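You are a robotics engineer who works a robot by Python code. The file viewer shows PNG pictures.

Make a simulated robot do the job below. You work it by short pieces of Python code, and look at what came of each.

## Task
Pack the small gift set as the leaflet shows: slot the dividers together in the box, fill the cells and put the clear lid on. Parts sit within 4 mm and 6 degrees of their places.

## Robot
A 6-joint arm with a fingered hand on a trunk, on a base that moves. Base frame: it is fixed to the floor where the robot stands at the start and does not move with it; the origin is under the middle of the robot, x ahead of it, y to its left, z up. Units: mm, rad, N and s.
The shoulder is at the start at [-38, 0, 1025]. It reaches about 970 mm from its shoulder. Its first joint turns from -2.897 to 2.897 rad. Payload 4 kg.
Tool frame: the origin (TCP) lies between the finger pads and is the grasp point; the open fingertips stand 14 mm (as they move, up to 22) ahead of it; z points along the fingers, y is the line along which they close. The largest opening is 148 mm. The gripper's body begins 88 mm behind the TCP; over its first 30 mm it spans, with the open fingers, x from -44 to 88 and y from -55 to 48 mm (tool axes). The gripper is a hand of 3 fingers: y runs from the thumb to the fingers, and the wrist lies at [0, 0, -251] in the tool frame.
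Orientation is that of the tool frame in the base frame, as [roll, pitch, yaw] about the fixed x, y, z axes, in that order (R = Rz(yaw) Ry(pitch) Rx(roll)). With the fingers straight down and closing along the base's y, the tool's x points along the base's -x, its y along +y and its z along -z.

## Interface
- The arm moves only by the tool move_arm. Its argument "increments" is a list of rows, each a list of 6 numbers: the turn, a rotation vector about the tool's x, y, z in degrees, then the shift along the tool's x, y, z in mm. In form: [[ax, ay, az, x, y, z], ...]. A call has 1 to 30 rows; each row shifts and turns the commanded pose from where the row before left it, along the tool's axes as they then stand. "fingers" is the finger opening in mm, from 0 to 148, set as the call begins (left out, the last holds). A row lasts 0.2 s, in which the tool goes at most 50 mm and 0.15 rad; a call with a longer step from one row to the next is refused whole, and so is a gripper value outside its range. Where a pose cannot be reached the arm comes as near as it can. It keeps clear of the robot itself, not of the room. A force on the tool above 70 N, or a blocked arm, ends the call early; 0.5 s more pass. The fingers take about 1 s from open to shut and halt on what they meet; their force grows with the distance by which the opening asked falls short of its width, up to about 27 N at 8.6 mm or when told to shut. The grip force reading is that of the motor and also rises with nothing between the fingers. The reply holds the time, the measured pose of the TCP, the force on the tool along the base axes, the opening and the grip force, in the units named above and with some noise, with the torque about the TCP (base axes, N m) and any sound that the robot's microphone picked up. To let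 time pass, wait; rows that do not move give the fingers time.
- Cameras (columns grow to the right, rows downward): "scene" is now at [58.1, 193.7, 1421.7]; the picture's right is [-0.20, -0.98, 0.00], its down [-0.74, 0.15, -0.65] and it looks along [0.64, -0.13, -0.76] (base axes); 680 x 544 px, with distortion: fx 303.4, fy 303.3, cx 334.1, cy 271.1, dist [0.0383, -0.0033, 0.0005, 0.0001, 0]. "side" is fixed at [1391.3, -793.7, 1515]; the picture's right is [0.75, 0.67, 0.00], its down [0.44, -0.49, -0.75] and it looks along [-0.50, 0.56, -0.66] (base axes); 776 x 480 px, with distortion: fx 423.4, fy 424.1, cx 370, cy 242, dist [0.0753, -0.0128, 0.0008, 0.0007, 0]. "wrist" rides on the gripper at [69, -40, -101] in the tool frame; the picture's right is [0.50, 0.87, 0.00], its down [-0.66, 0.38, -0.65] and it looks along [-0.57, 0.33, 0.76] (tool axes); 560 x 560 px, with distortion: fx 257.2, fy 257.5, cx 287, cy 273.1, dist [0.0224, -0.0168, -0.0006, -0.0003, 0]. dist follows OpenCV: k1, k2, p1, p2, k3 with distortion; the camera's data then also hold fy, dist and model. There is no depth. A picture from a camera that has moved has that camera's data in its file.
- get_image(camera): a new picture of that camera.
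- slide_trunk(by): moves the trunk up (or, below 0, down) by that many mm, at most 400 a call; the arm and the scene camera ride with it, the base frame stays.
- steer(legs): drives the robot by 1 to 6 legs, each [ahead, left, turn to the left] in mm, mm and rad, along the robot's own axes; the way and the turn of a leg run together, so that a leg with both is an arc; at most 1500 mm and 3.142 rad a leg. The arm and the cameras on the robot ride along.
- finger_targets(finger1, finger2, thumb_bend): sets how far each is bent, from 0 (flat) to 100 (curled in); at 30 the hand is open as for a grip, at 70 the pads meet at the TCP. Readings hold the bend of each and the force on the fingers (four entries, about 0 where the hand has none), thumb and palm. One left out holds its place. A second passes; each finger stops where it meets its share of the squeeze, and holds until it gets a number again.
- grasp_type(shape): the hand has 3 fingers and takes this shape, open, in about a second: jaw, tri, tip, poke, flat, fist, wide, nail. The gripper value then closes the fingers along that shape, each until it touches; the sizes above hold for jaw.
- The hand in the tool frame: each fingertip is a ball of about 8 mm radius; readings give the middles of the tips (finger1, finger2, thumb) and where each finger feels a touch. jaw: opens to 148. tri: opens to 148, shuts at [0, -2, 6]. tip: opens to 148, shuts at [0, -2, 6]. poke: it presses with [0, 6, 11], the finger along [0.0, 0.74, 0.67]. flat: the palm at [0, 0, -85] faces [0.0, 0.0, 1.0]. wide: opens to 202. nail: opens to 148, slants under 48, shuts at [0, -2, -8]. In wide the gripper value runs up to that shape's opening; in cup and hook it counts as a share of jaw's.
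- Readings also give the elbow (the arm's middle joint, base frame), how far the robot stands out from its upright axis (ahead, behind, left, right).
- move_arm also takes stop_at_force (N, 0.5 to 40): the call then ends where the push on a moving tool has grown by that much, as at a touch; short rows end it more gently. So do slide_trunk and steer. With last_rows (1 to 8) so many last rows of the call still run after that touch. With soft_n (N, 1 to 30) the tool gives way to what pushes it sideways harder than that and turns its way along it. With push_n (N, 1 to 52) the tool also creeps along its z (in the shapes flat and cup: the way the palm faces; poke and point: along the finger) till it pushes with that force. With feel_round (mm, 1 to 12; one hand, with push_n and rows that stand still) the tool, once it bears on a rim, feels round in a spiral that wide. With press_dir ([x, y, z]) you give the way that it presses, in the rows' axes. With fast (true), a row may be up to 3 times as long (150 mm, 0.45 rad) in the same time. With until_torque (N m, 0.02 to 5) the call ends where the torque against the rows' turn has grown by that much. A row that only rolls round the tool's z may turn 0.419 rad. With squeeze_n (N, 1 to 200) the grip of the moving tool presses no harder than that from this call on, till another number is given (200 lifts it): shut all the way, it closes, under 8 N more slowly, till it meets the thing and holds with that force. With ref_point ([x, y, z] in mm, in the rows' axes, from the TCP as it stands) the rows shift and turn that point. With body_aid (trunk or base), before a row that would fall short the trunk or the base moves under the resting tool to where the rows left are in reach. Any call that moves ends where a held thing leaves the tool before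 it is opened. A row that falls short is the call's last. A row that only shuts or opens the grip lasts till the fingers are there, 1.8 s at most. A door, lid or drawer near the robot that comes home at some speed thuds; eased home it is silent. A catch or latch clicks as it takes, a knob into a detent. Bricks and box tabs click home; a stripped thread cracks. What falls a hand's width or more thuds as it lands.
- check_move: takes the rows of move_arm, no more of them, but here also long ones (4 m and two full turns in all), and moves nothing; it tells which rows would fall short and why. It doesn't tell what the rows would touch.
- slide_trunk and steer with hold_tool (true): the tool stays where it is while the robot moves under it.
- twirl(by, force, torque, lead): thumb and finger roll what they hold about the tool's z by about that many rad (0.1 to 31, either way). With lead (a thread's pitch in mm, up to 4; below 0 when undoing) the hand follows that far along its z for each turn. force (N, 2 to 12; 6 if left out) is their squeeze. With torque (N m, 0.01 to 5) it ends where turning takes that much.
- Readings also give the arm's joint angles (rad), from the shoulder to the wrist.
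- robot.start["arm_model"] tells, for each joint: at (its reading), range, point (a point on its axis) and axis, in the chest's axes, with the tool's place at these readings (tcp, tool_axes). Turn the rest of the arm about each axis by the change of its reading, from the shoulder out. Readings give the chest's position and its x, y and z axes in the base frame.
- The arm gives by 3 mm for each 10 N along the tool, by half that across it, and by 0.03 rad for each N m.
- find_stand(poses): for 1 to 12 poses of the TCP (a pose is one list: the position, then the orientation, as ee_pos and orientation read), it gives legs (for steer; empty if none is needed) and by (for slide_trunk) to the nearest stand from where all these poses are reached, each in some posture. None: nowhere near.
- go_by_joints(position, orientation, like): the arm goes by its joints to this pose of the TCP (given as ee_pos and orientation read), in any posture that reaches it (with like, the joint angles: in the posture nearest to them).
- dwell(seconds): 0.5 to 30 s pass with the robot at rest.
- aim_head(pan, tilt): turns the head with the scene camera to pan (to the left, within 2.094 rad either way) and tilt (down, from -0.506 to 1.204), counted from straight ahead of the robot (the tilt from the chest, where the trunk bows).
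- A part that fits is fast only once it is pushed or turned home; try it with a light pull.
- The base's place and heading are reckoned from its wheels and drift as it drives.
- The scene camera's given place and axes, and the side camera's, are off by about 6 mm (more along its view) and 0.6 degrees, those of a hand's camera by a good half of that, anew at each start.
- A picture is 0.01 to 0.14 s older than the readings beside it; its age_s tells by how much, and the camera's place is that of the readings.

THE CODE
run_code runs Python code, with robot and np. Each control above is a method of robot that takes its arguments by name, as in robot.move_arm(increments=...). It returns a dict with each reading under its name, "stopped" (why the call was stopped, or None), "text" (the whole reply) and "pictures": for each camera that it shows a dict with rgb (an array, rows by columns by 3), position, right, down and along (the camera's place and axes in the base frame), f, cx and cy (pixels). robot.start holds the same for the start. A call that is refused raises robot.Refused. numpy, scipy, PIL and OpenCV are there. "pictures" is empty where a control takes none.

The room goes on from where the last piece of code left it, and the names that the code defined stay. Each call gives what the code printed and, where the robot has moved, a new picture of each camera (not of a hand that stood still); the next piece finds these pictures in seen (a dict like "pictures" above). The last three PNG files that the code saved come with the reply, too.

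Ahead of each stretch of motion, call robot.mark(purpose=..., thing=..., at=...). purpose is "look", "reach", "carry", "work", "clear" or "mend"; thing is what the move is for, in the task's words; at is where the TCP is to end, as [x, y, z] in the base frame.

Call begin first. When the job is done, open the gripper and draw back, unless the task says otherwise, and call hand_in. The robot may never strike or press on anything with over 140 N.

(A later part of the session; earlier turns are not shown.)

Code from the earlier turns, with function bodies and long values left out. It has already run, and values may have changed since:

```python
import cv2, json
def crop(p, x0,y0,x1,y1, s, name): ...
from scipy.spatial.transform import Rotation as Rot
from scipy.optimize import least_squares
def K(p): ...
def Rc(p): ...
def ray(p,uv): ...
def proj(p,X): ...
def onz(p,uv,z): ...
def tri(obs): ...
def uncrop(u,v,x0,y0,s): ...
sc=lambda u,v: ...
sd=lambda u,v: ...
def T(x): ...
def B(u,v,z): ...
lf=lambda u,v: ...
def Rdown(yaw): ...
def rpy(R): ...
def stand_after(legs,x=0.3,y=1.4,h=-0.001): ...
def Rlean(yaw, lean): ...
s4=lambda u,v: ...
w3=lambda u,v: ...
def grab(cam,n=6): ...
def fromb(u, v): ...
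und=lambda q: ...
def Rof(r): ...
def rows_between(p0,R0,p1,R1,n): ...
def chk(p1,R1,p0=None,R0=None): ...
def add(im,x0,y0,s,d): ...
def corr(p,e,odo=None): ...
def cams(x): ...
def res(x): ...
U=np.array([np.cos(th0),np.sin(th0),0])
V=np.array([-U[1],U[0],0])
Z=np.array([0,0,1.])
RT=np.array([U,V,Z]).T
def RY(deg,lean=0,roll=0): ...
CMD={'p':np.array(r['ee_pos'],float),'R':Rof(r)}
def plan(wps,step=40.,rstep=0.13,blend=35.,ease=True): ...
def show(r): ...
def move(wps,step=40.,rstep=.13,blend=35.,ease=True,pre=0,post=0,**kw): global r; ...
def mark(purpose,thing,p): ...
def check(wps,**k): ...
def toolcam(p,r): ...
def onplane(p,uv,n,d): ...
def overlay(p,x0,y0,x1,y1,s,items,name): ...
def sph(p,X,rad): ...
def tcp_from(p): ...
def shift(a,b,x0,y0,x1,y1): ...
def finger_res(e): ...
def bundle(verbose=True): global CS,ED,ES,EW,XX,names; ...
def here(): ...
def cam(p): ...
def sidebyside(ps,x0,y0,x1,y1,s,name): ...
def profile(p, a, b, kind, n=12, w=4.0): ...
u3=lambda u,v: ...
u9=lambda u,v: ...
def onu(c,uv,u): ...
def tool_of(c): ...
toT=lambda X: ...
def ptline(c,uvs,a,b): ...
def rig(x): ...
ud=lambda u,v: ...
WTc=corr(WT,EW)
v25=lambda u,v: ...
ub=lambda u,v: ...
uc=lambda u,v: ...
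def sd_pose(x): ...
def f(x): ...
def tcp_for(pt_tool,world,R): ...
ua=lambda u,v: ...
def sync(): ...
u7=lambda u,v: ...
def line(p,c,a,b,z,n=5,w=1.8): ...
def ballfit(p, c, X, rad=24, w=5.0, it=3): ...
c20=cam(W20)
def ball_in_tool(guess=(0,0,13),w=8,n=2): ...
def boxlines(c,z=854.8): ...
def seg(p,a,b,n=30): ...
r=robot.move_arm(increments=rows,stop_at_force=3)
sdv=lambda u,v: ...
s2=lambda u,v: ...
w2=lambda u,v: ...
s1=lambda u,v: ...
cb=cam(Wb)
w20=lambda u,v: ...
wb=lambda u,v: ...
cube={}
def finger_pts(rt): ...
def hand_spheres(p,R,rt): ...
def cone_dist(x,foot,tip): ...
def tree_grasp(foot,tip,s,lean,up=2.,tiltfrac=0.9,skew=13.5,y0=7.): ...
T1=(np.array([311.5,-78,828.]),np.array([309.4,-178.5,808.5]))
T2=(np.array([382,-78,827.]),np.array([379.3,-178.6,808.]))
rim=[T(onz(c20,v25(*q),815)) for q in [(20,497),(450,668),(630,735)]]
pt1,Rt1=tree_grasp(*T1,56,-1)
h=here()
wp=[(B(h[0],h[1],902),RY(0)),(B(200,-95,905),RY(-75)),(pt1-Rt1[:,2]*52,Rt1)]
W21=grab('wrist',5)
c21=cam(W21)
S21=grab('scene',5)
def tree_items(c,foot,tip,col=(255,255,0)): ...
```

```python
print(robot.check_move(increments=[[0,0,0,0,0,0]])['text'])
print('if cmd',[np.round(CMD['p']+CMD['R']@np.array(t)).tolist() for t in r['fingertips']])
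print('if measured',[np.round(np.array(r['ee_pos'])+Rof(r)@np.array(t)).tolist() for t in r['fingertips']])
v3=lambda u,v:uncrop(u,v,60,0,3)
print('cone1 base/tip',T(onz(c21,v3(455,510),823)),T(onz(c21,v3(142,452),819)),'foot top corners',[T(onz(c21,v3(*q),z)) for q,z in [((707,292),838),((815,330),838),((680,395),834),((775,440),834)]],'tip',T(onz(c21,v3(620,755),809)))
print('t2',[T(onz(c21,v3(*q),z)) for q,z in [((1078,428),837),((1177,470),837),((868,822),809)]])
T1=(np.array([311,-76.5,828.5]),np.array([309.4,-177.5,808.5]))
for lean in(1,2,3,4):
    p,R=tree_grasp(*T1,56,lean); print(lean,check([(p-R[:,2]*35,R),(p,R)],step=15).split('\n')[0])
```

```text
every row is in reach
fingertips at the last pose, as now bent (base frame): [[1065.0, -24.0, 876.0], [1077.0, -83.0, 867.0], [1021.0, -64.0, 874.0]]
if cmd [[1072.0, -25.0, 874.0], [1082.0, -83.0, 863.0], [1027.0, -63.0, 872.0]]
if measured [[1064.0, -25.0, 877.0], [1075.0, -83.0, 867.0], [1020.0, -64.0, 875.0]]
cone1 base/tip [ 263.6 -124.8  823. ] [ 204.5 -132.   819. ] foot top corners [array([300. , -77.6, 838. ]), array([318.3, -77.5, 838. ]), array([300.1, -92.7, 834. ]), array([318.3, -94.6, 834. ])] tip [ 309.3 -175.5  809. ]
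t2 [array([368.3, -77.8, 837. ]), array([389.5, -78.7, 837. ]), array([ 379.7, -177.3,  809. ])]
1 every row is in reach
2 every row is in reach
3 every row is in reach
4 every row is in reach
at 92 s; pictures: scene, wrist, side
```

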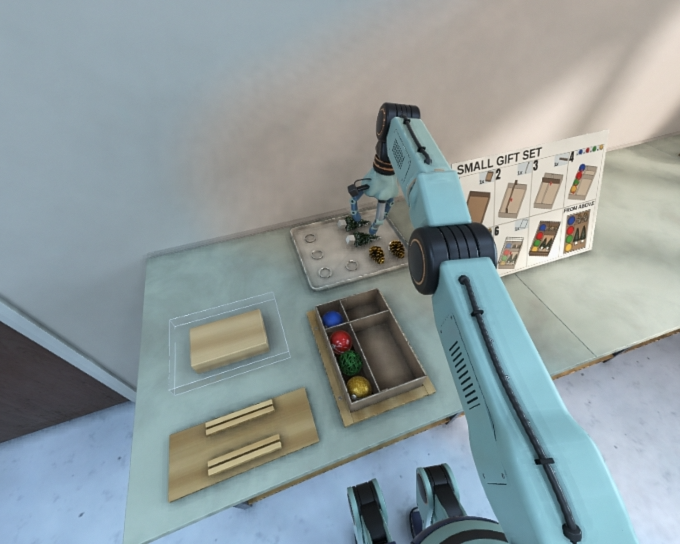

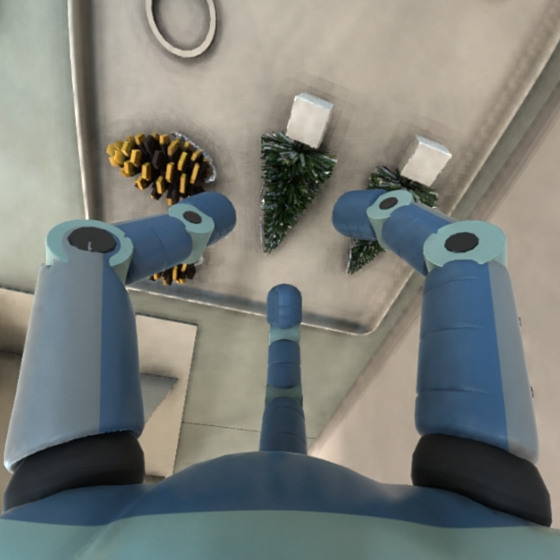

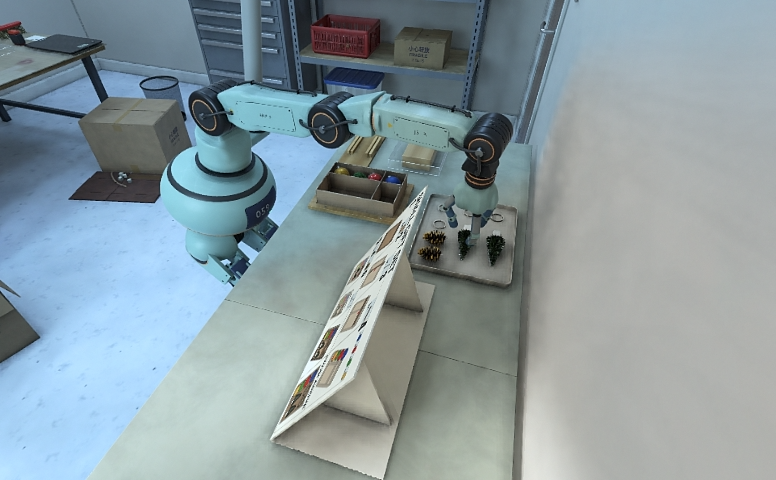

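```python
sync()
T1=(np.array([309.8,-76.5,828.5]),np.array([309.3,-177,808.5]))
pt1,Rt1=tree_grasp(*T1,56,2,up=2.5)
wp=[(pt1-Rt1[:,2]*28,Rt1)]; t=check(wp+[(pt1,Rt1)],step=15); print(t); assert t.startswith('every')
print([np.round(pt1+Rt1@np.array(t)).tolist() for t in r['fingertips']])
move(wp,step=15,ease=False)
move([(pt1,Rt1)],step=5,ease=False,stop_at_force=2.5)
W22=grab('wrist',4); c22=cam(W22)
overlay(W22,60,60,500,400,3,tree_items(c22,*T1),'a.png')
```

```text
every row is in reach
fingertips at the last pose, as now bent (base frame): [[1067.0, -16.0, 824.0], [1078.0, -74.0, 814.0], [1023.0, -55.0, 819.0]]
[[1066.0, -16.0, 825.0], [1076.0, -74.0, 813.0], [1021.0, -55.0, 821.0]]
t 93.2 tcp [ 315.3 -141.5  852.6] err [ 0.2 -2.  -0.6] rot err [-0.06, 0.0, 0.16] F [ 0.9 -1.   0. ] M [0.01, -0.02, 0.03] w 51.0 grip 0.1 [0.0, 0.0, 0.0, 0.1, 0.1, 0.0] tips [[30.2, 17.1, 6.0], [-30.0, 16.7, 6.9], [0.2, -33.8, 5.4]] j [0.103, 1.009, 0.0, 0.571, 0.202, 1.386, -0.035] stopped None
   > joints allow a turn about the tool's z of: [2.967, -2.967]
t 94.7 tcp [ 316.6 -135.6  825.4] err [ 0.6 -1.1 -0.3] rot err [-0.06, 0.0, 0.16] F [0.4 0.1 0. ] M [0.01, -0.0, 0.0] w 51.0 grip 0.0 [0.0, 0.3, 0.0, 0.0, 0.1, 0.0] tips [[30.2, 17.1, 6.0], [-30.0, 16.7, 6.9], [0.2, -33.8, 5.4]] j [0.094, 1.035, 0.0, 0.599, 0.202, 1.332, -0.037] stopped None
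   > joints allow a turn about the tool's z of: [2.967, -2.967]
at 95 s; pictures: scene, wrist, side, a.png
```

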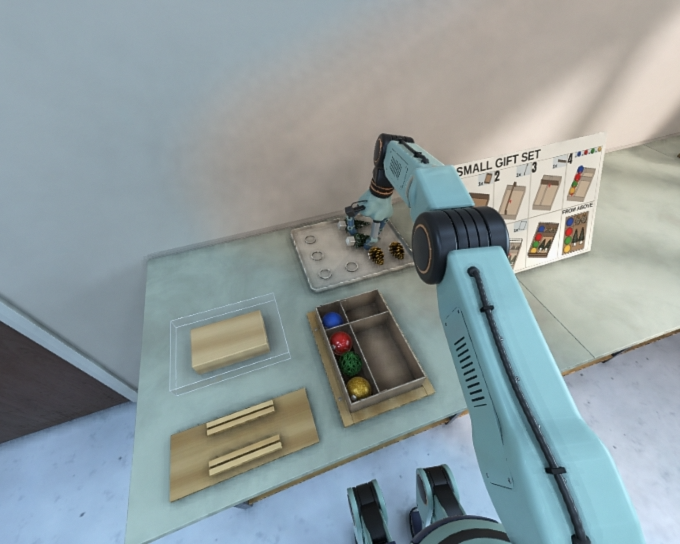

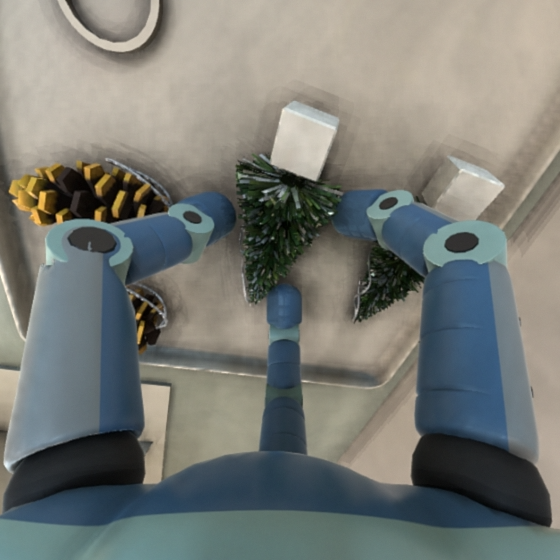

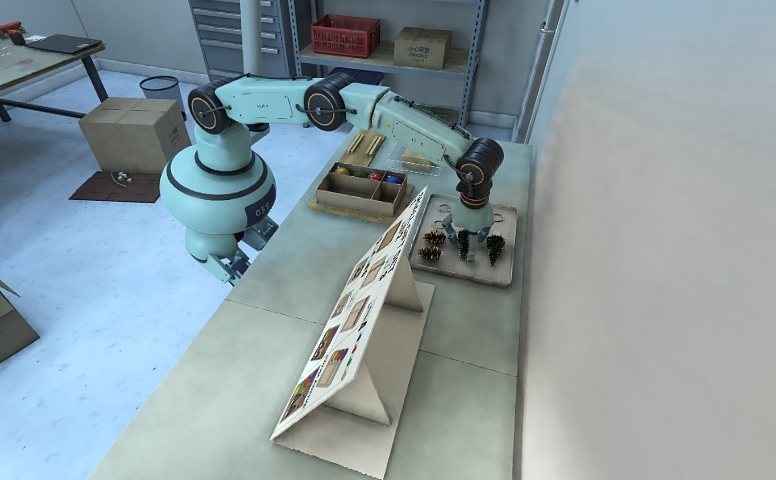

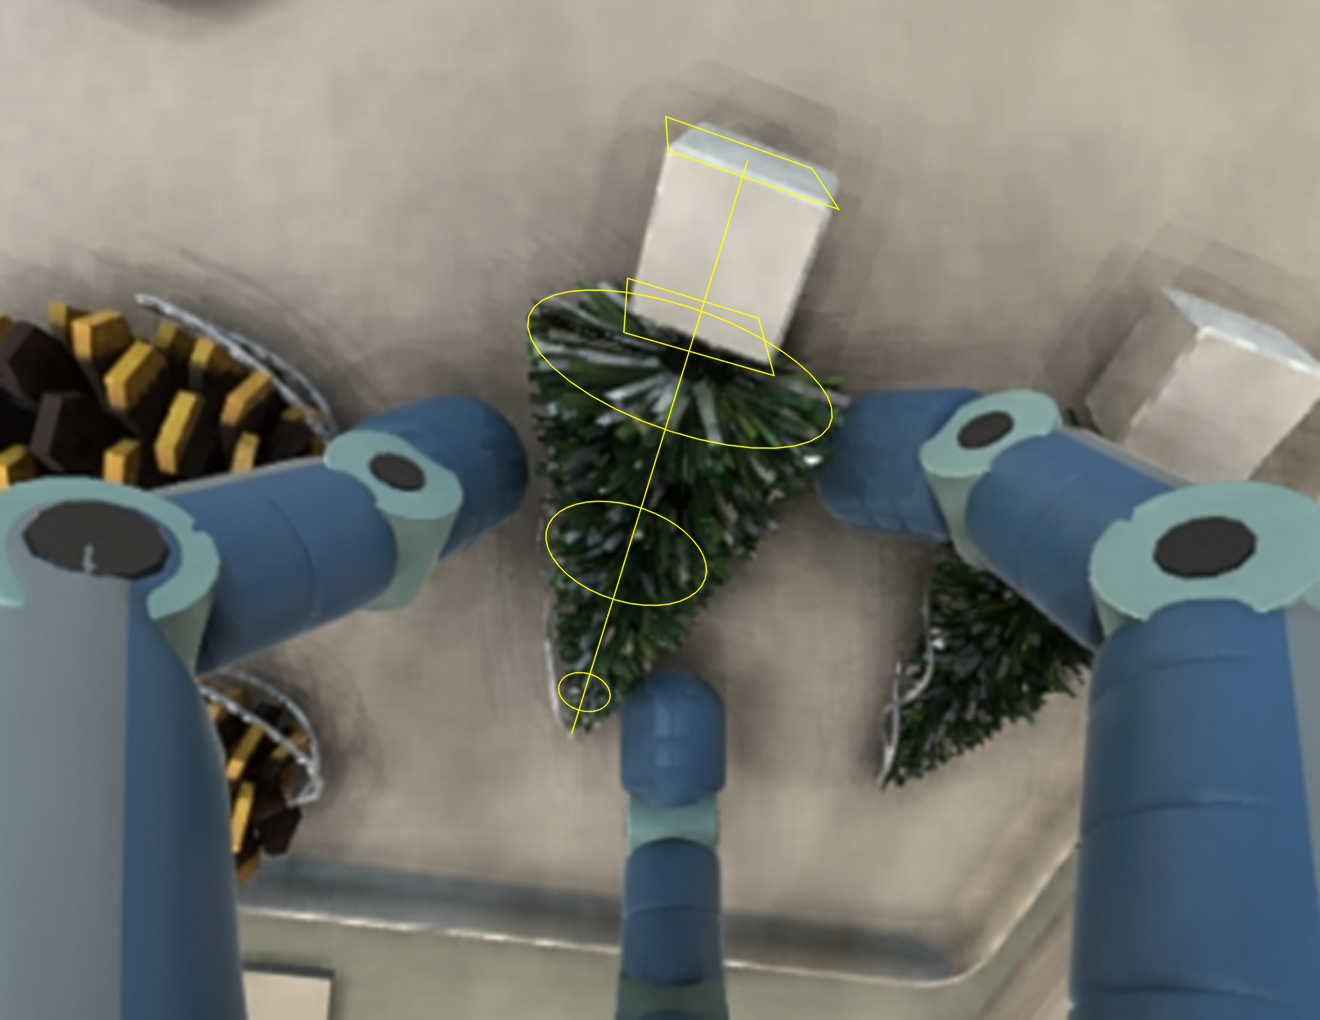

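```python
move([],pre=1,fingers=10,squeeze_n=4.5)
W23=grab('wrist',3); c23=cam(W23)
overlay(W23,60,60,500,400,3,tree_items(c23,*T1),'a.png')
```

```text
t 95.6 tcp [ 317.9 -134.5  824.9] err [ 1.9  0.  -0.8] rot err [-0.06, 0.0, 0.16] F [-0.5 -0.4  1.6] M [-0.0, 0.01, 0.05] w 29.2 grip 4.3 [2.7, 2.7, 0.0, 0.1, 5.5, 0.1] tips [[18.6, 12.0, 5.0], [-17.9, 12.1, 6.2], [0.3, -25.1, 7.1]] j [0.094, 1.04, 0.0, 0.586, 0.202, 1.337, -0.037] stopped None
   > mean force: [0.17, -0.28, 0.89]
   > touch: [[17.2, 6.0, 7.3], [-19.0, 5.6, 7.2], [1.7, -20.9, 7.5]]
   > joints allow a turn about the tool's z of: [2.967, -2.967]
at 96 s; pictures: scene, wrist, side, a.png
```

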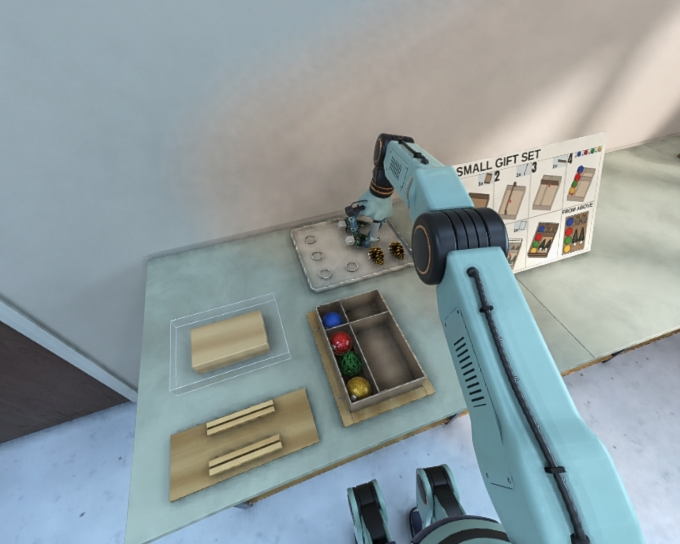

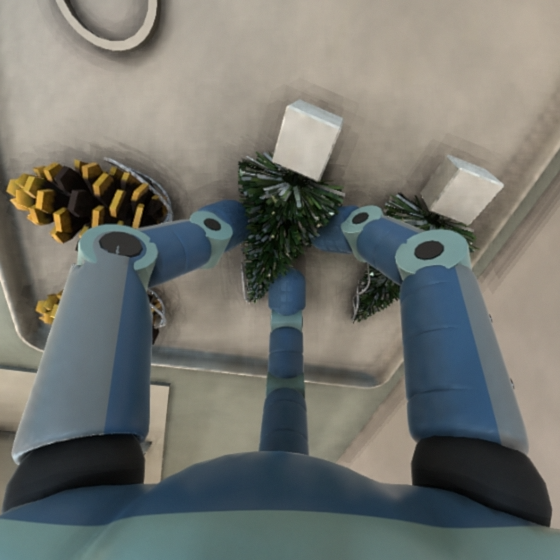

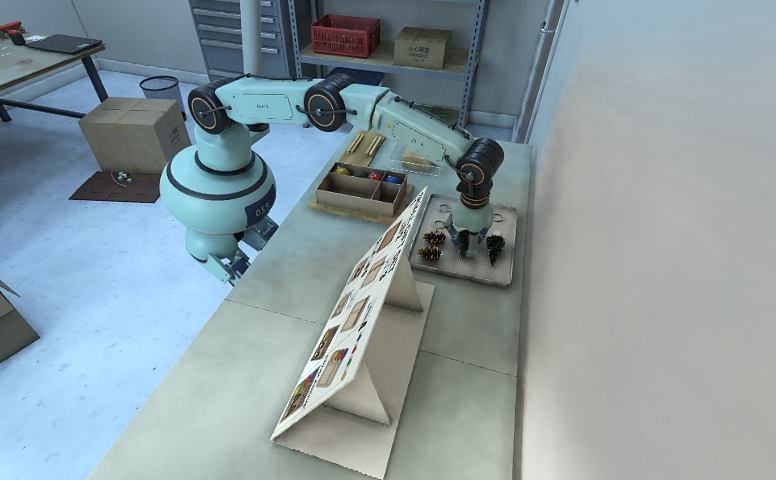

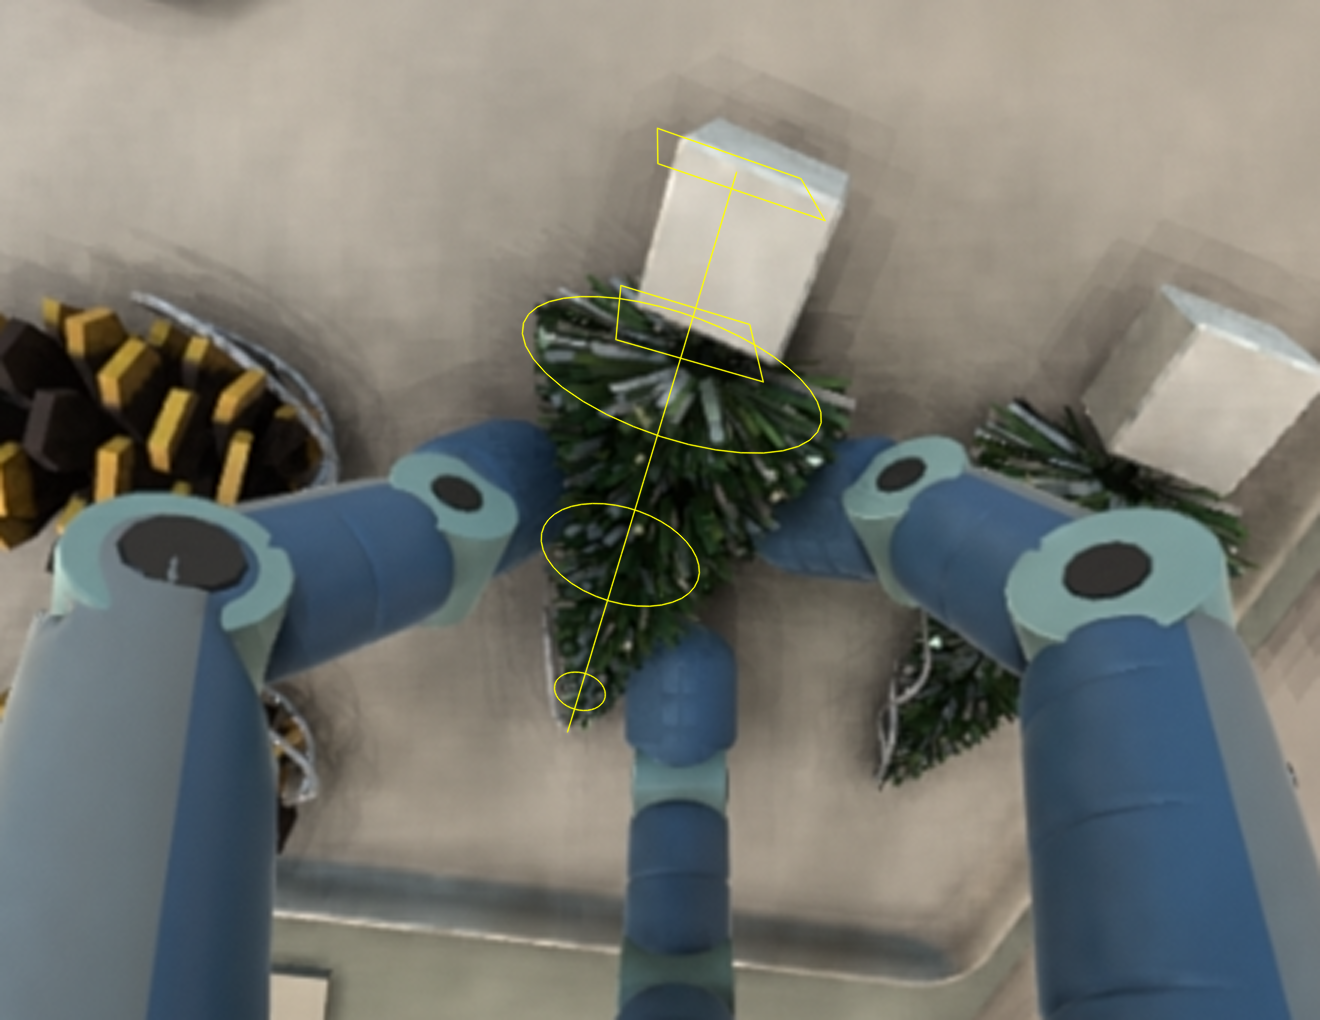

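```python
mark('carry','tree',B(-19,-43,872))
Rm=Rot.from_rotvec(Z*np.radians(25)).as_matrix()@Rt1
wp=[(pt1-Rt1[:,2]*32-U*1,Rt1),(B(262,-128,900),Rm)]; t=check(wp,step=22,blend=18); assert t.startswith('every'),t
move(wp,step=22,blend=18)
W24=grab('wrist',4)
sidebyside([W22,W24],220,85,370,320,5,'a.png')
```

```text
t 97.5 tcp [ 263.9 -129.4  900.5] err [ 1.9 -1.4  0.5] rot err [-0.18, 0.01, 0.27] F [-0.1 -0.7 -0.1] M [-0.05, 0.02, -0.04] w 30.0 grip 4.3 [3.0, 2.7, 0.0, 0.0, 5.2, 0.1] tips [[16.9, 13.1, 4.7], [-16.5, 11.7, 5.6], [0.7, -25.5, 6.9]] j [0.096, 0.792, 0.0, 0.867, 0.178, 1.381, -0.469] stopped None
   > touch: [[18.0, 7.7, 6.6], [-17.4, 6.1, 7.4], [1.2, -20.2, 8.3]]
   > joints allow a turn about the tool's z of: [3.491, -2.443]
at 98 s; pictures: scene, wrist, side, a.png
```

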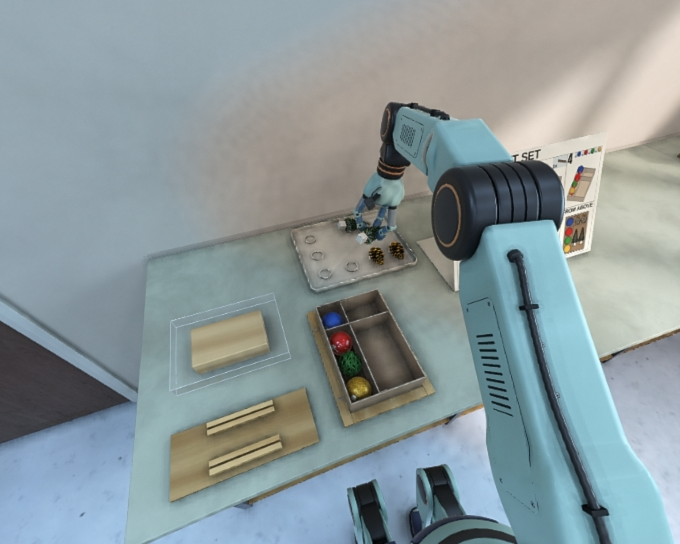

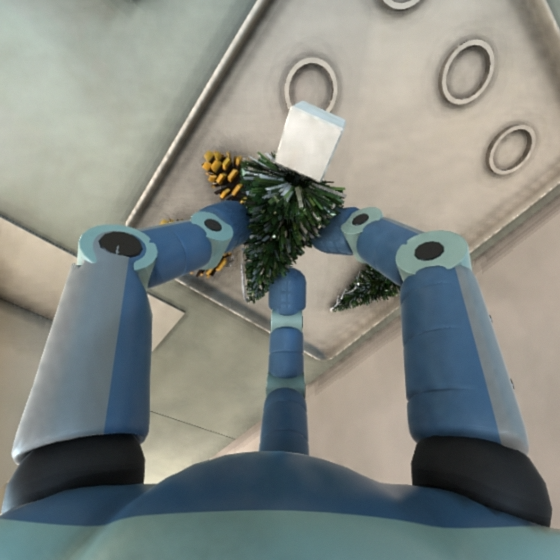

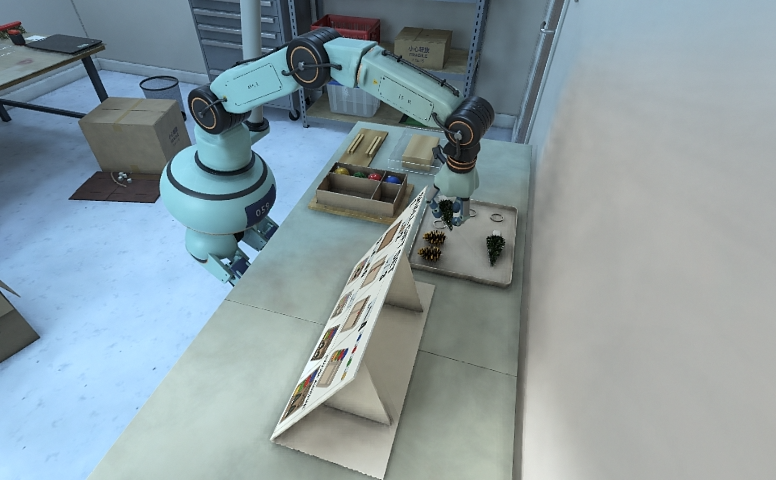

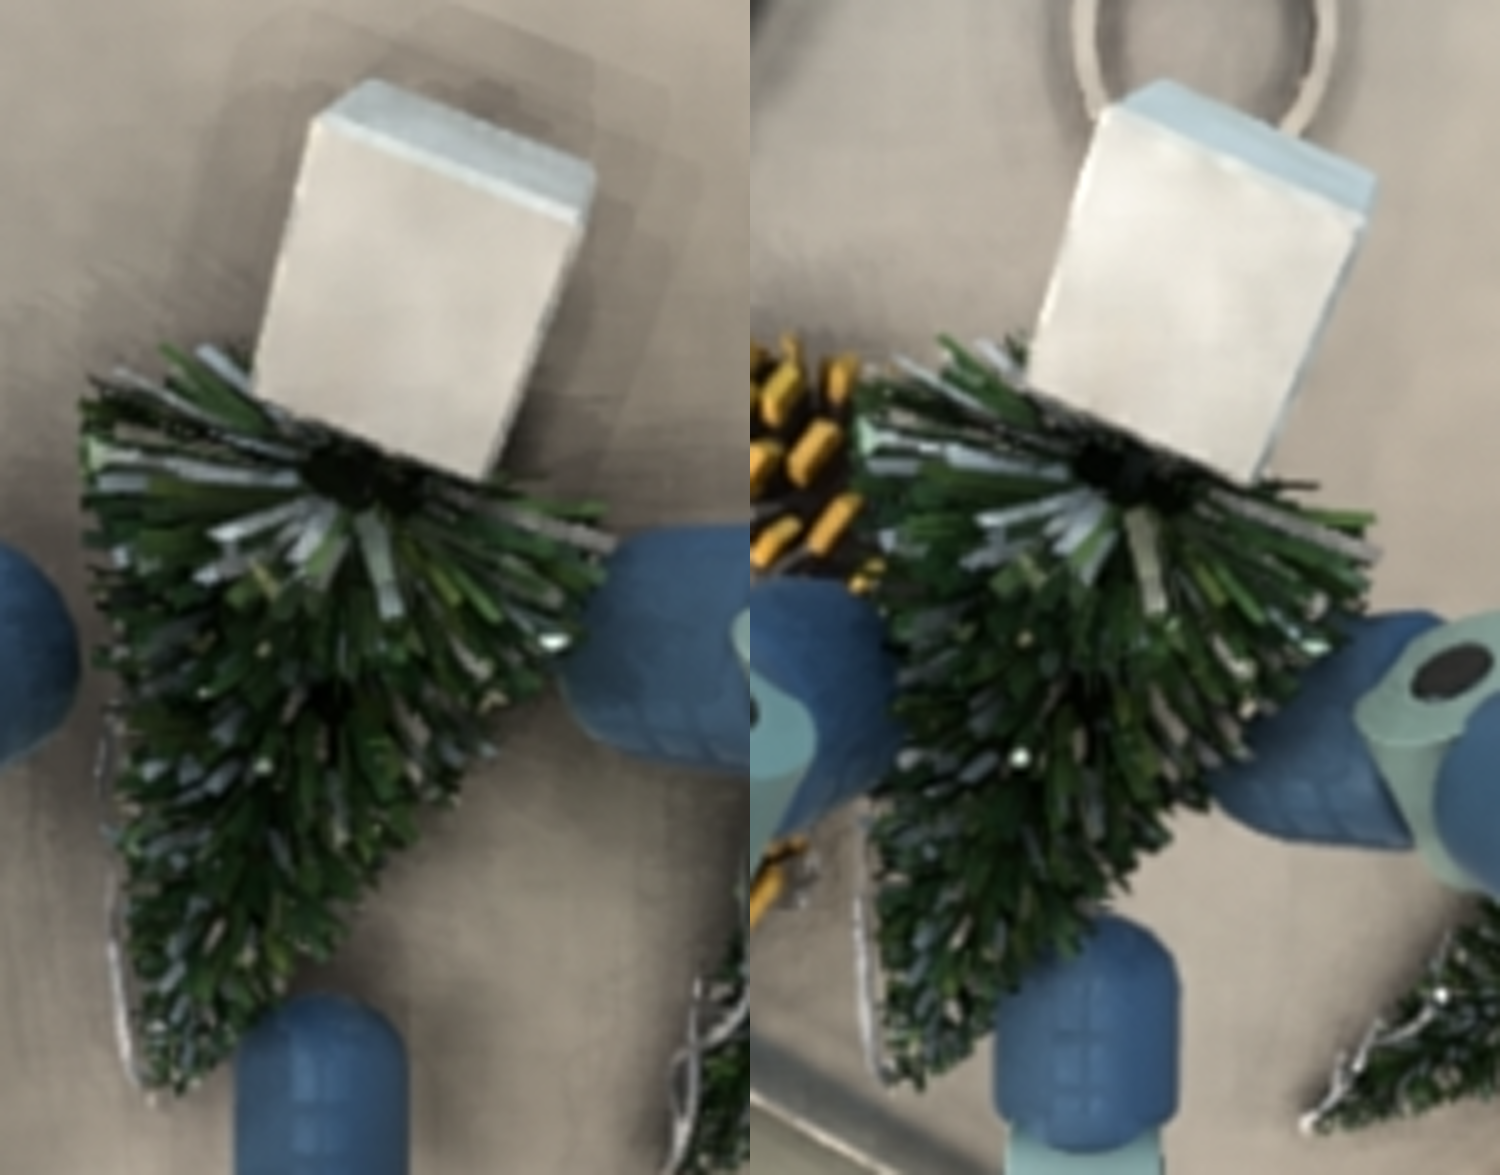

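```python
u5=lambda u,v:uncrop(u,v,220,85,5)
def tree_model(x,dims):
    # x: foot end middle (3), rotation vector (3) of the tree frame (x: foot->tip, y: left, z: up)
    R=Rot.from_rotvec(x[3:6]).as_matrix(); w,l,L=dims; h_=w/2
    P=dict(b=(0,-h_,h_),c=(0,h_,h_),a=(l,-h_,h_),d=(l,h_,h_),e=(0,-h_,-h_),f=(0,h_,-h_),tip=(L,0,0))
    return {k:x[:3]+R@np.array(v) for k,v in P.items()},R
obs=[(c22,{k:u5(*v) for k,v in dict(b=(312,122),c=(583,218),a=(252,392),d=(485,483),e=(372,80),f=(597,173),tip=(160,1098)).items()}),
     (c21,{k:v3(*v) for k,v in dict(b=(707,292),c=(815,330),a=(680,395),d=(775,440),e=(733,278),f=(822,315),tip=(620,758)).items()}),
     (c20,{k:uncrop(*v,0,10,6) for k,v in dict(a=(663,535),b=(843,656),c=(785,838),d=(612,718),e=(940,667),f=(890,832)).items()}),
     (cb,{k:uncrop(*v,0,30,6) for k,v in dict(a=(165,413),b=(435,590),c=(378,858),d=(104,692),e=(641,610),f=(581,846)).items()})]
a0=B(*T1[1])-B(*T1[0]);a0/=np.linalg.norm(a0); y0=np.cross(Z,a0);y0/=np.linalg.norm(y0)
x0=np.r_[B(*T1[0]),Rot.from_matrix(np.array([a0,y0,np.cross(a0,y0)]).T).as_rotvec(),18,18,102,np.zeros(12)]
def f(x):
    P,R=tree_model(x,x[6:9]); o=[]
    for i,(c,d) in enumerate(obs):
        for k,uv in d.items(): o.append((proj(c,P[k]+x[9+3*i:12+3*i])[0]-uv)/.6)
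    o.append((P['tip']-B(309.4,-177.5,809))/1.5); o.append(x[9:]/1.0)
    return np.concatenate(o)
s=least_squares(f,x0); xt=s.x; DIM=xt[6:9]; P,R=tree_model(xt,DIM); print(T(xt[:3]),T(P['tip']),DIM,'incl',np.degrees(np.arcsin(-R[2,0])),'roll',np.degrees(np.arcsin(R[2,1])),np.sqrt(np.mean(s.fun**2)),xt[9:])
INC=np.arcsin(-R[2,0])
p22,R22=tool_of(c22); xin=np.r_[(xt[:3]+xt[9:12]-p22)@R22,Rot.from_matrix(R22.T@R).as_rotvec()]
def fit_inhand(d,xin):
    def f(x):
        P,R=tree_model(x,DIM); mid=x[:3]+R[:,0]*56; P0,R0=tree_model(xin,DIM)
        return np.concatenate([(proj(WTc,P[k])[0]-uv)/.6 for k,uv in d.items()]+[(mid-xin[:3]-R0[:,0]*56)/2.5,Rot.from_matrix(R0.T@R).as_rotvec()/[.2,.06,.1]])
    s=least_squares(f,xin); return s.x,np.sqrt(np.mean(s.fun**2))
xh,e=fit_inhand({k:u5(*v) for k,v in dict(b=(355,108),c=(612,220),a=(277,382),d=(505,486),e=(412,80),f=(627,178),tip=(142,1090)).items()},xin)
print('before',xin[:3],tree_model(xin,DIM)[0]['tip'],'now',xh[:3],tree_model(xh,DIM)[0]['tip'],e)
WALLS=[((-104.5,-73.7),(-104.5,76),855),((112.6,-74.4),(112.6,75.3),855.3),((-104.5,76),(112.6,75.3),855),((-104.5,-73.7),(112.6,-74.4),855),((-103,20.6),(110,19.4),853.3),((50.5,73),(50.5,-72),853.3)]
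def wall_clear(p,R,rt):
    m=1e9
    for i,x_,rad in hand_spheres(p,R,rt):
        for a,b,z in WALLS:
            a=np.array(a);b=np.array(b); t=np.clip((x_[:2]-a)@(b-a)/((b-a)@(b-a)),0,1); dh=max(np.linalg.norm(x_[:2]-a-t*(b-a))-1,0)
            m=min(m,np.hypot(dh,max(x_[2]-z,0))-rad)
    return m
def tree_place(xh,v,roll=None,rts=(22,26,30),gap=1.5,u0=-75.):
    Rh=Rot.from_rotvec(xh[3:6]).as_matrix(); a=RT@np.array([np.cos(INC),-0.004,-np.sin(INC)]);a/=np.linalg.norm(a); y=np.cross(Z,a);y/=np.linalg.norm(y)
    Rw=np.array([a,y,np.cross(a,y)]).T@Rot.from_rotvec([np.radians(roll),0,0]).as_matrix(); R=Rw@Rh.T
    for z in np.arange(845,900,.25):
        p=B(u0,v+0.2,z)-R@xh[:3]
        if min(wall_clear(p,R,rt) for rt in rts)>=gap: return p,R,z
for roll in(-20,-15,-10,-5,0,5,10):
    p,R,z=tree_place(xh,-49.6,roll); print(roll,T(p),(RT.T@R[:,2]).round(2).tolist(),'foot z',z)
```

```text
[310.6 -76.4 830.2] [ 309.7 -177.5  808.7] [ 17.8  17.3 103.4] incl 11.986135794388804 roll 12.819817834455694 1.0564364198601186 [ 0.6  0.2 -0.7  0.1  1.  -0.7  0.7 -0.2  1.  -1.3 -0.9  0.2]
before [ 55.2 -19.4   3.9] [-45.6   3.7   6.8] now [ 56.3 -17.3   4.3] [-45.3   1.7   7. ] 1.0466661474861643
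-20 [-17.5 -40.9 852.6] [-0.15, -0.54, -0.83] foot z 863.5
-15 [-17.4 -41.1 855.4] [-0.16, -0.47, -0.87] foot z 865.5
-10 [-17.2 -41.3 858.1] [-0.17, -0.39, -0.91] foot z 867.5
-5 [-17.1 -41.5 860.8] [-0.17, -0.3, -0.94] foot z 869.5
0 [-16.9 -41.9 863.5] [-0.18, -0.22, -0.96] foot z 871.5
5 [-16.8 -42.3 866.1] [-0.18, -0.13, -0.97] foot z 873.5
10 [-16.7 -42.7 868.5] [-0.18, -0.05, -0.98] foot z 875.25
at 98 s; pictures: none, as the robot has not moved
```

```python
pp,Rp,z=tree_place(xh,-49.6,11,gap=1.0); print(T(pp),z)
wp=[(B(110,-70,915),Rot.from_rotvec(Z*np.radians(-25)).as_matrix()@Rp),(pp+Z*42,Rp),(pp+Z*12,Rp)]; t=check(wp,step=36,blend=22); assert t.startswith('every'),t
move(wp,step=36,blend=22)
move([(pp,Rp)],step=5,ease=False,stop_at_force=2.5)
W25=grab('wrist',4); c25=cam(W25); p25,R25=tool_of(c25)
P,R=tree_model(xh,DIM); ft,tp=T(p25+R25@xh[:3]),T(p25+R25@P['tip']); print(ft,tp)
overlay(W25,0,0,560,420,2.5,boxlines(c25)+[('pt',proj(WTc,list(P.values())),(255,0,0))],'a.png')
```

```text
[-16.7 -42.8 868.6] 875.25
t 100.4 tcp [-16.1 -46.2 878.6] err [ 0.5 -3.4 -2. ] rot err [-0.18, -0.05, 0.31] F [ 0.9 -0.3 -0.2] M [0.0, -0.02, -0.02] w 30.0 grip 4.9 [3.0, 2.5, 0.0, 0.0, 5.0, 0.0] tips [[17.3, 12.5, 4.8], [-17.7, 11.7, 5.4], [0.7, -25.5, 6.9]] j [-0.098, 0.159, 0.0, 2.105, -0.077, 0.874, -1.374] stopped None
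   > touch: [[18.5, 6.7, 5.3], [-16.7, 6.2, 7.0], [2.2, -19.7, 8.3]]
   > joints allow a turn about the tool's z of: [4.363, -1.571]
t 101.7 tcp [-15.5 -45.1 870.7] err [ 1.2 -2.2  2.1] rot err [-0.17, 0.01, 0.31] F [0.6 0.3 0.3] M [0.01, 0.0, 0.03] w 31.0 grip 4.6 [3.0, 2.7, 0.1, 0.0, 5.6, 0.0] tips [[16.7, 13.1, 4.8], [-17.7, 11.7, 5.4], [0.2, -25.4, 5.9]] j [-0.099, 0.176, 0.0, 2.11, -0.08, 0.85, -1.368] stopped stopped in row 3: the force on the tool changed by as much as was asked; the commanded pose now lies on the row's line, as far along as the tool got
   > touch: [[17.5, 6.6, 6.2], [-16.5, 5.6, 7.7], [2.1, -20.6, 7.8]]
   > joints allow a turn about the tool's z of: [4.363, -1.571]
   > stopped in row 3: the force on the tool changed by as much as was asked; the commanded pose now lies on the row's line, as far along as the tool got
[-74.  -51.3 875.7] [ 27.1 -51.3 854. ]
at 102 s; pictures: scene, wrist, side, a.png
```

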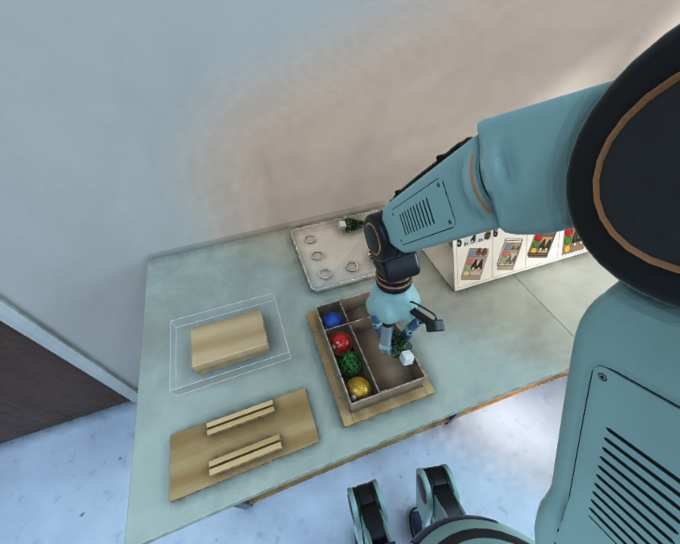

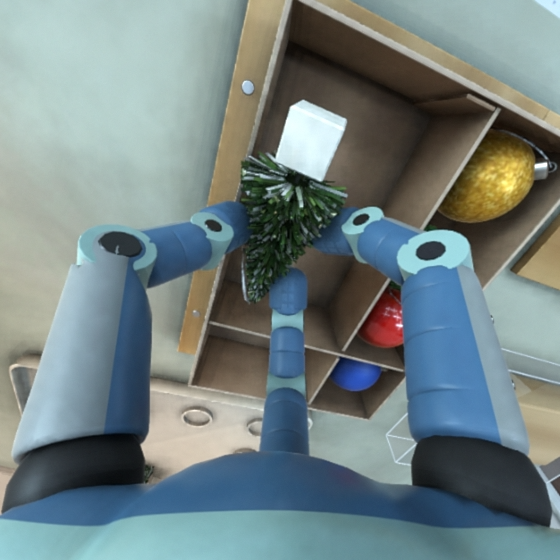

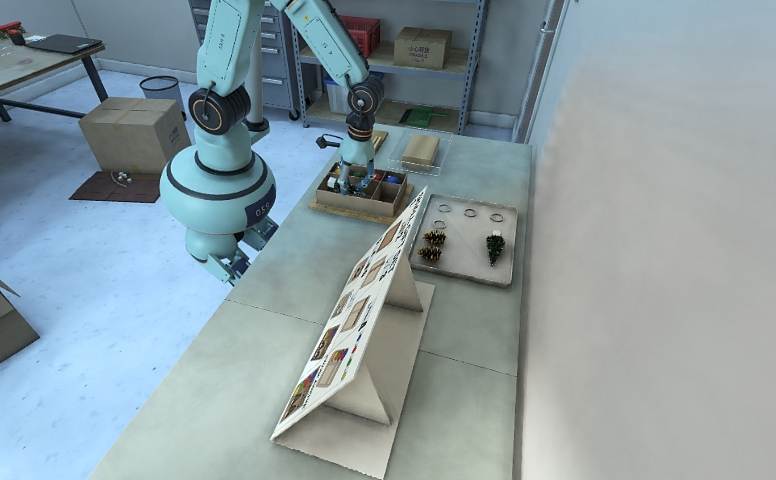

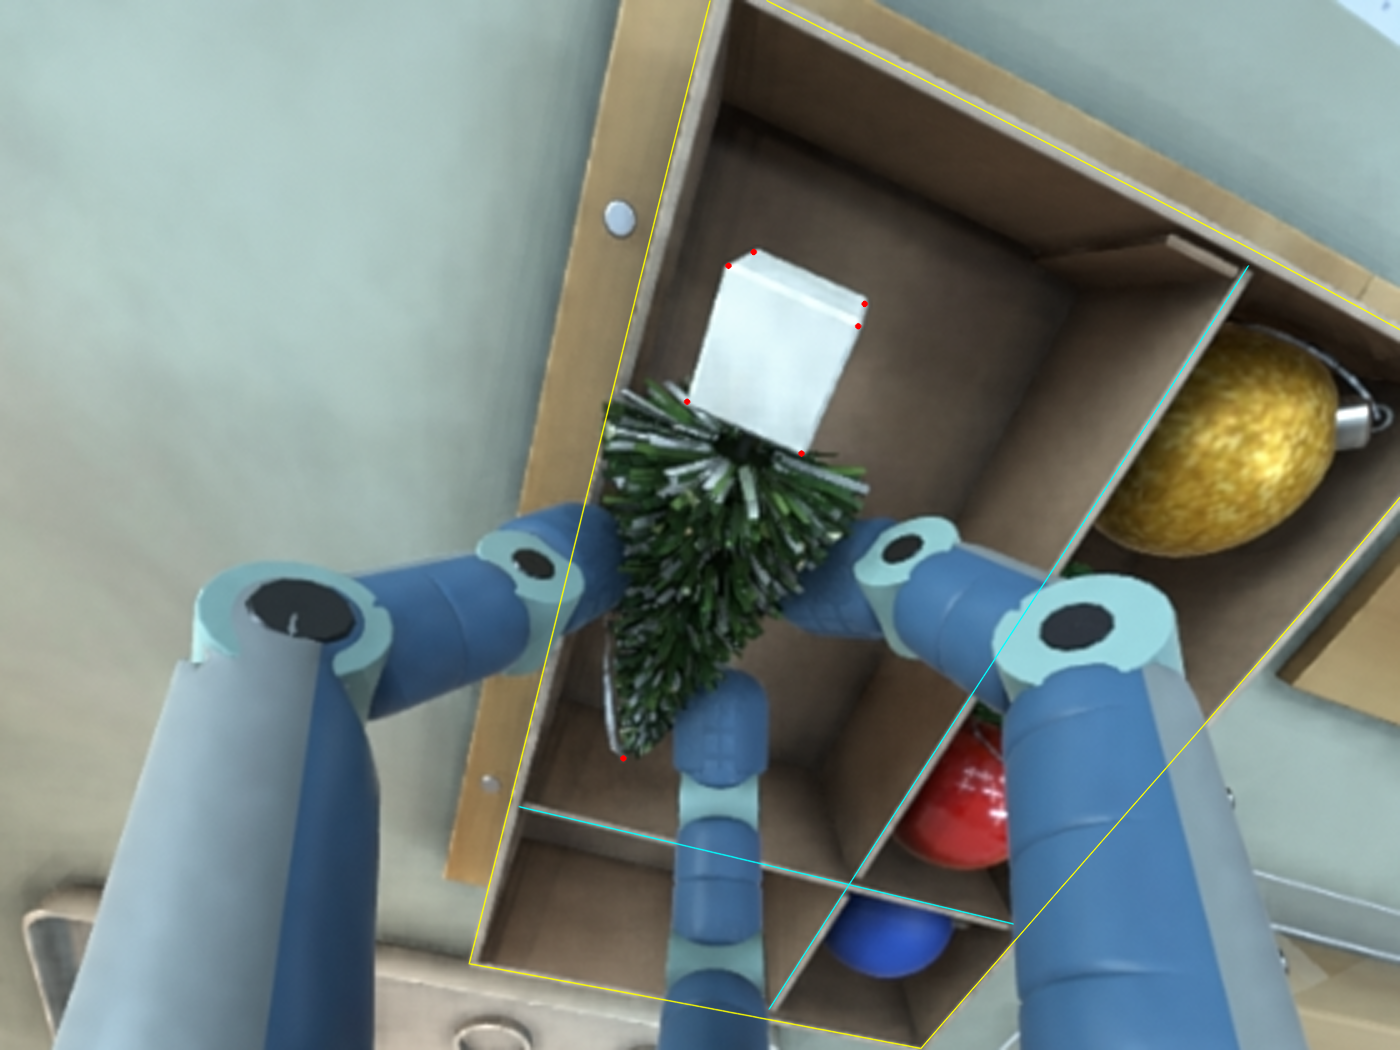

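```python
def boxcam(p):
    # hand camera re-registered on the box's own rim and dividers (shift only)
    c=cam(p); g=p['rgb'].astype(np.float32); sat=g.max(2)-g.min(2); A=[];b=[]
    for (a_,b_,z) in WALLS:
        z=z-0.3; P_=np.linspace(B(*a_,z),B(*b_,z),40)[1:-1]; d=(P_[-1]-P_[0])/np.linalg.norm(P_[-1]-P_[0]); n=np.cross(Z,d)
        for X_ in P_:
            q=(X_-c['position'])@Rc(c)
            if q[2]<20 or np.hypot(q[0],q[1])>1.3*q[2]: continue
            ts=np.arange(-5,5.01,.2); uv=proj(c,X_+ts[:,None]*n).astype(np.float32)
            if uv.min()<1 or uv.max()>min(g.shape[:2])-2: continue
            col=cv2.remap(g,uv[None,:,0],uv[None,:,1],cv2.INTER_LINEAR)[0]; v=col.min(1)-1.0*(col.max(1)-col.min(1))
            k=np.array([v[i-4:i+5].mean()-max(v[max(i-13,0):i-8].mean(),v[i+9:i+14].mean()) if 10<=i<len(ts)-10 else -99 for i in range(len(ts))])
            if k.max()>14: A.append(n[:2]); b.append(ts[np.argmax(k)])
    A=np.array(A);b=np.array(b); s=least_squares(lambda x:np.r_[(A@x-b)/.4,x/3],np.zeros(2),loss='cauchy').x
    c=dict(c); c['position']=c['position']-np.r_[s,0]; return c,RT.T@np.r_[s,0],len(b)
cbx,s_,n_=boxcam(W25); p25,R25=tool_of(cbx); print('offset',s_,n_,T(p25+R25@xh[:3]),T(p25+R25@P['tip']))
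dv=-49.5-T(p25+R25@xh[:3])[1]; du=-75-T(p25+R25@xh[:3])[0]; print(du,dv)
assert abs(dv)<5 and abs(du)<3
sync(); move([(CMD['p']+U*du+V*dv+Z*0.3,CMD['R'])],step=4,ease=False,post=1)
W25=grab('wrist',4); cbx,s_,n_=boxcam(W25); p25,R25=tool_of(cbx); print('offset',s_,n_,T(p25+R25@xh[:3]),T(p25+R25@P['tip']))
overlay(W25,0,0,560,420,2.5,boxlines(cbx)+[('pt',proj(WTc,list(P.values())),(255,0,0))],'a.png')
```

```text
offset [0.2 1.  0. ] 160 [-74.2 -52.2 875.7] [ 26.9 -52.3 854. ]
-0.7754971148658285 2.744127688427916
t 102.2 tcp [-17.  -43.7 870.4] err [-0.6 -1.7  0.3] rot err [0.06, -0.25, 0.03] F [ 0.5  0.3 -0.5] M [0.02, 0.0, -0.03] w 31.0 grip 4.6 [3.0, 2.6, 0.0, 0.0, 5.0, 0.1] tips [[16.7, 13.1, 4.8], [-17.7, 11.7, 5.4], [0.2, -25.4, 5.9]] j [-0.106, 0.173, 0.0, 2.115, -0.08, 0.848, -1.361] stopped None
   > touch: [[18.0, 7.4, 6.5], [-17.0, 5.8, 6.8], [2.0, -19.9, 6.5]]
   > joints allow a turn about the tool's z of: [4.363, -1.571]
offset [1.  1.3 0. ] 156 [-77.  -49.9 876.7] [ 24.1 -49.9 855. ]
at 102 s; pictures: scene, wrist, side, a.png
```

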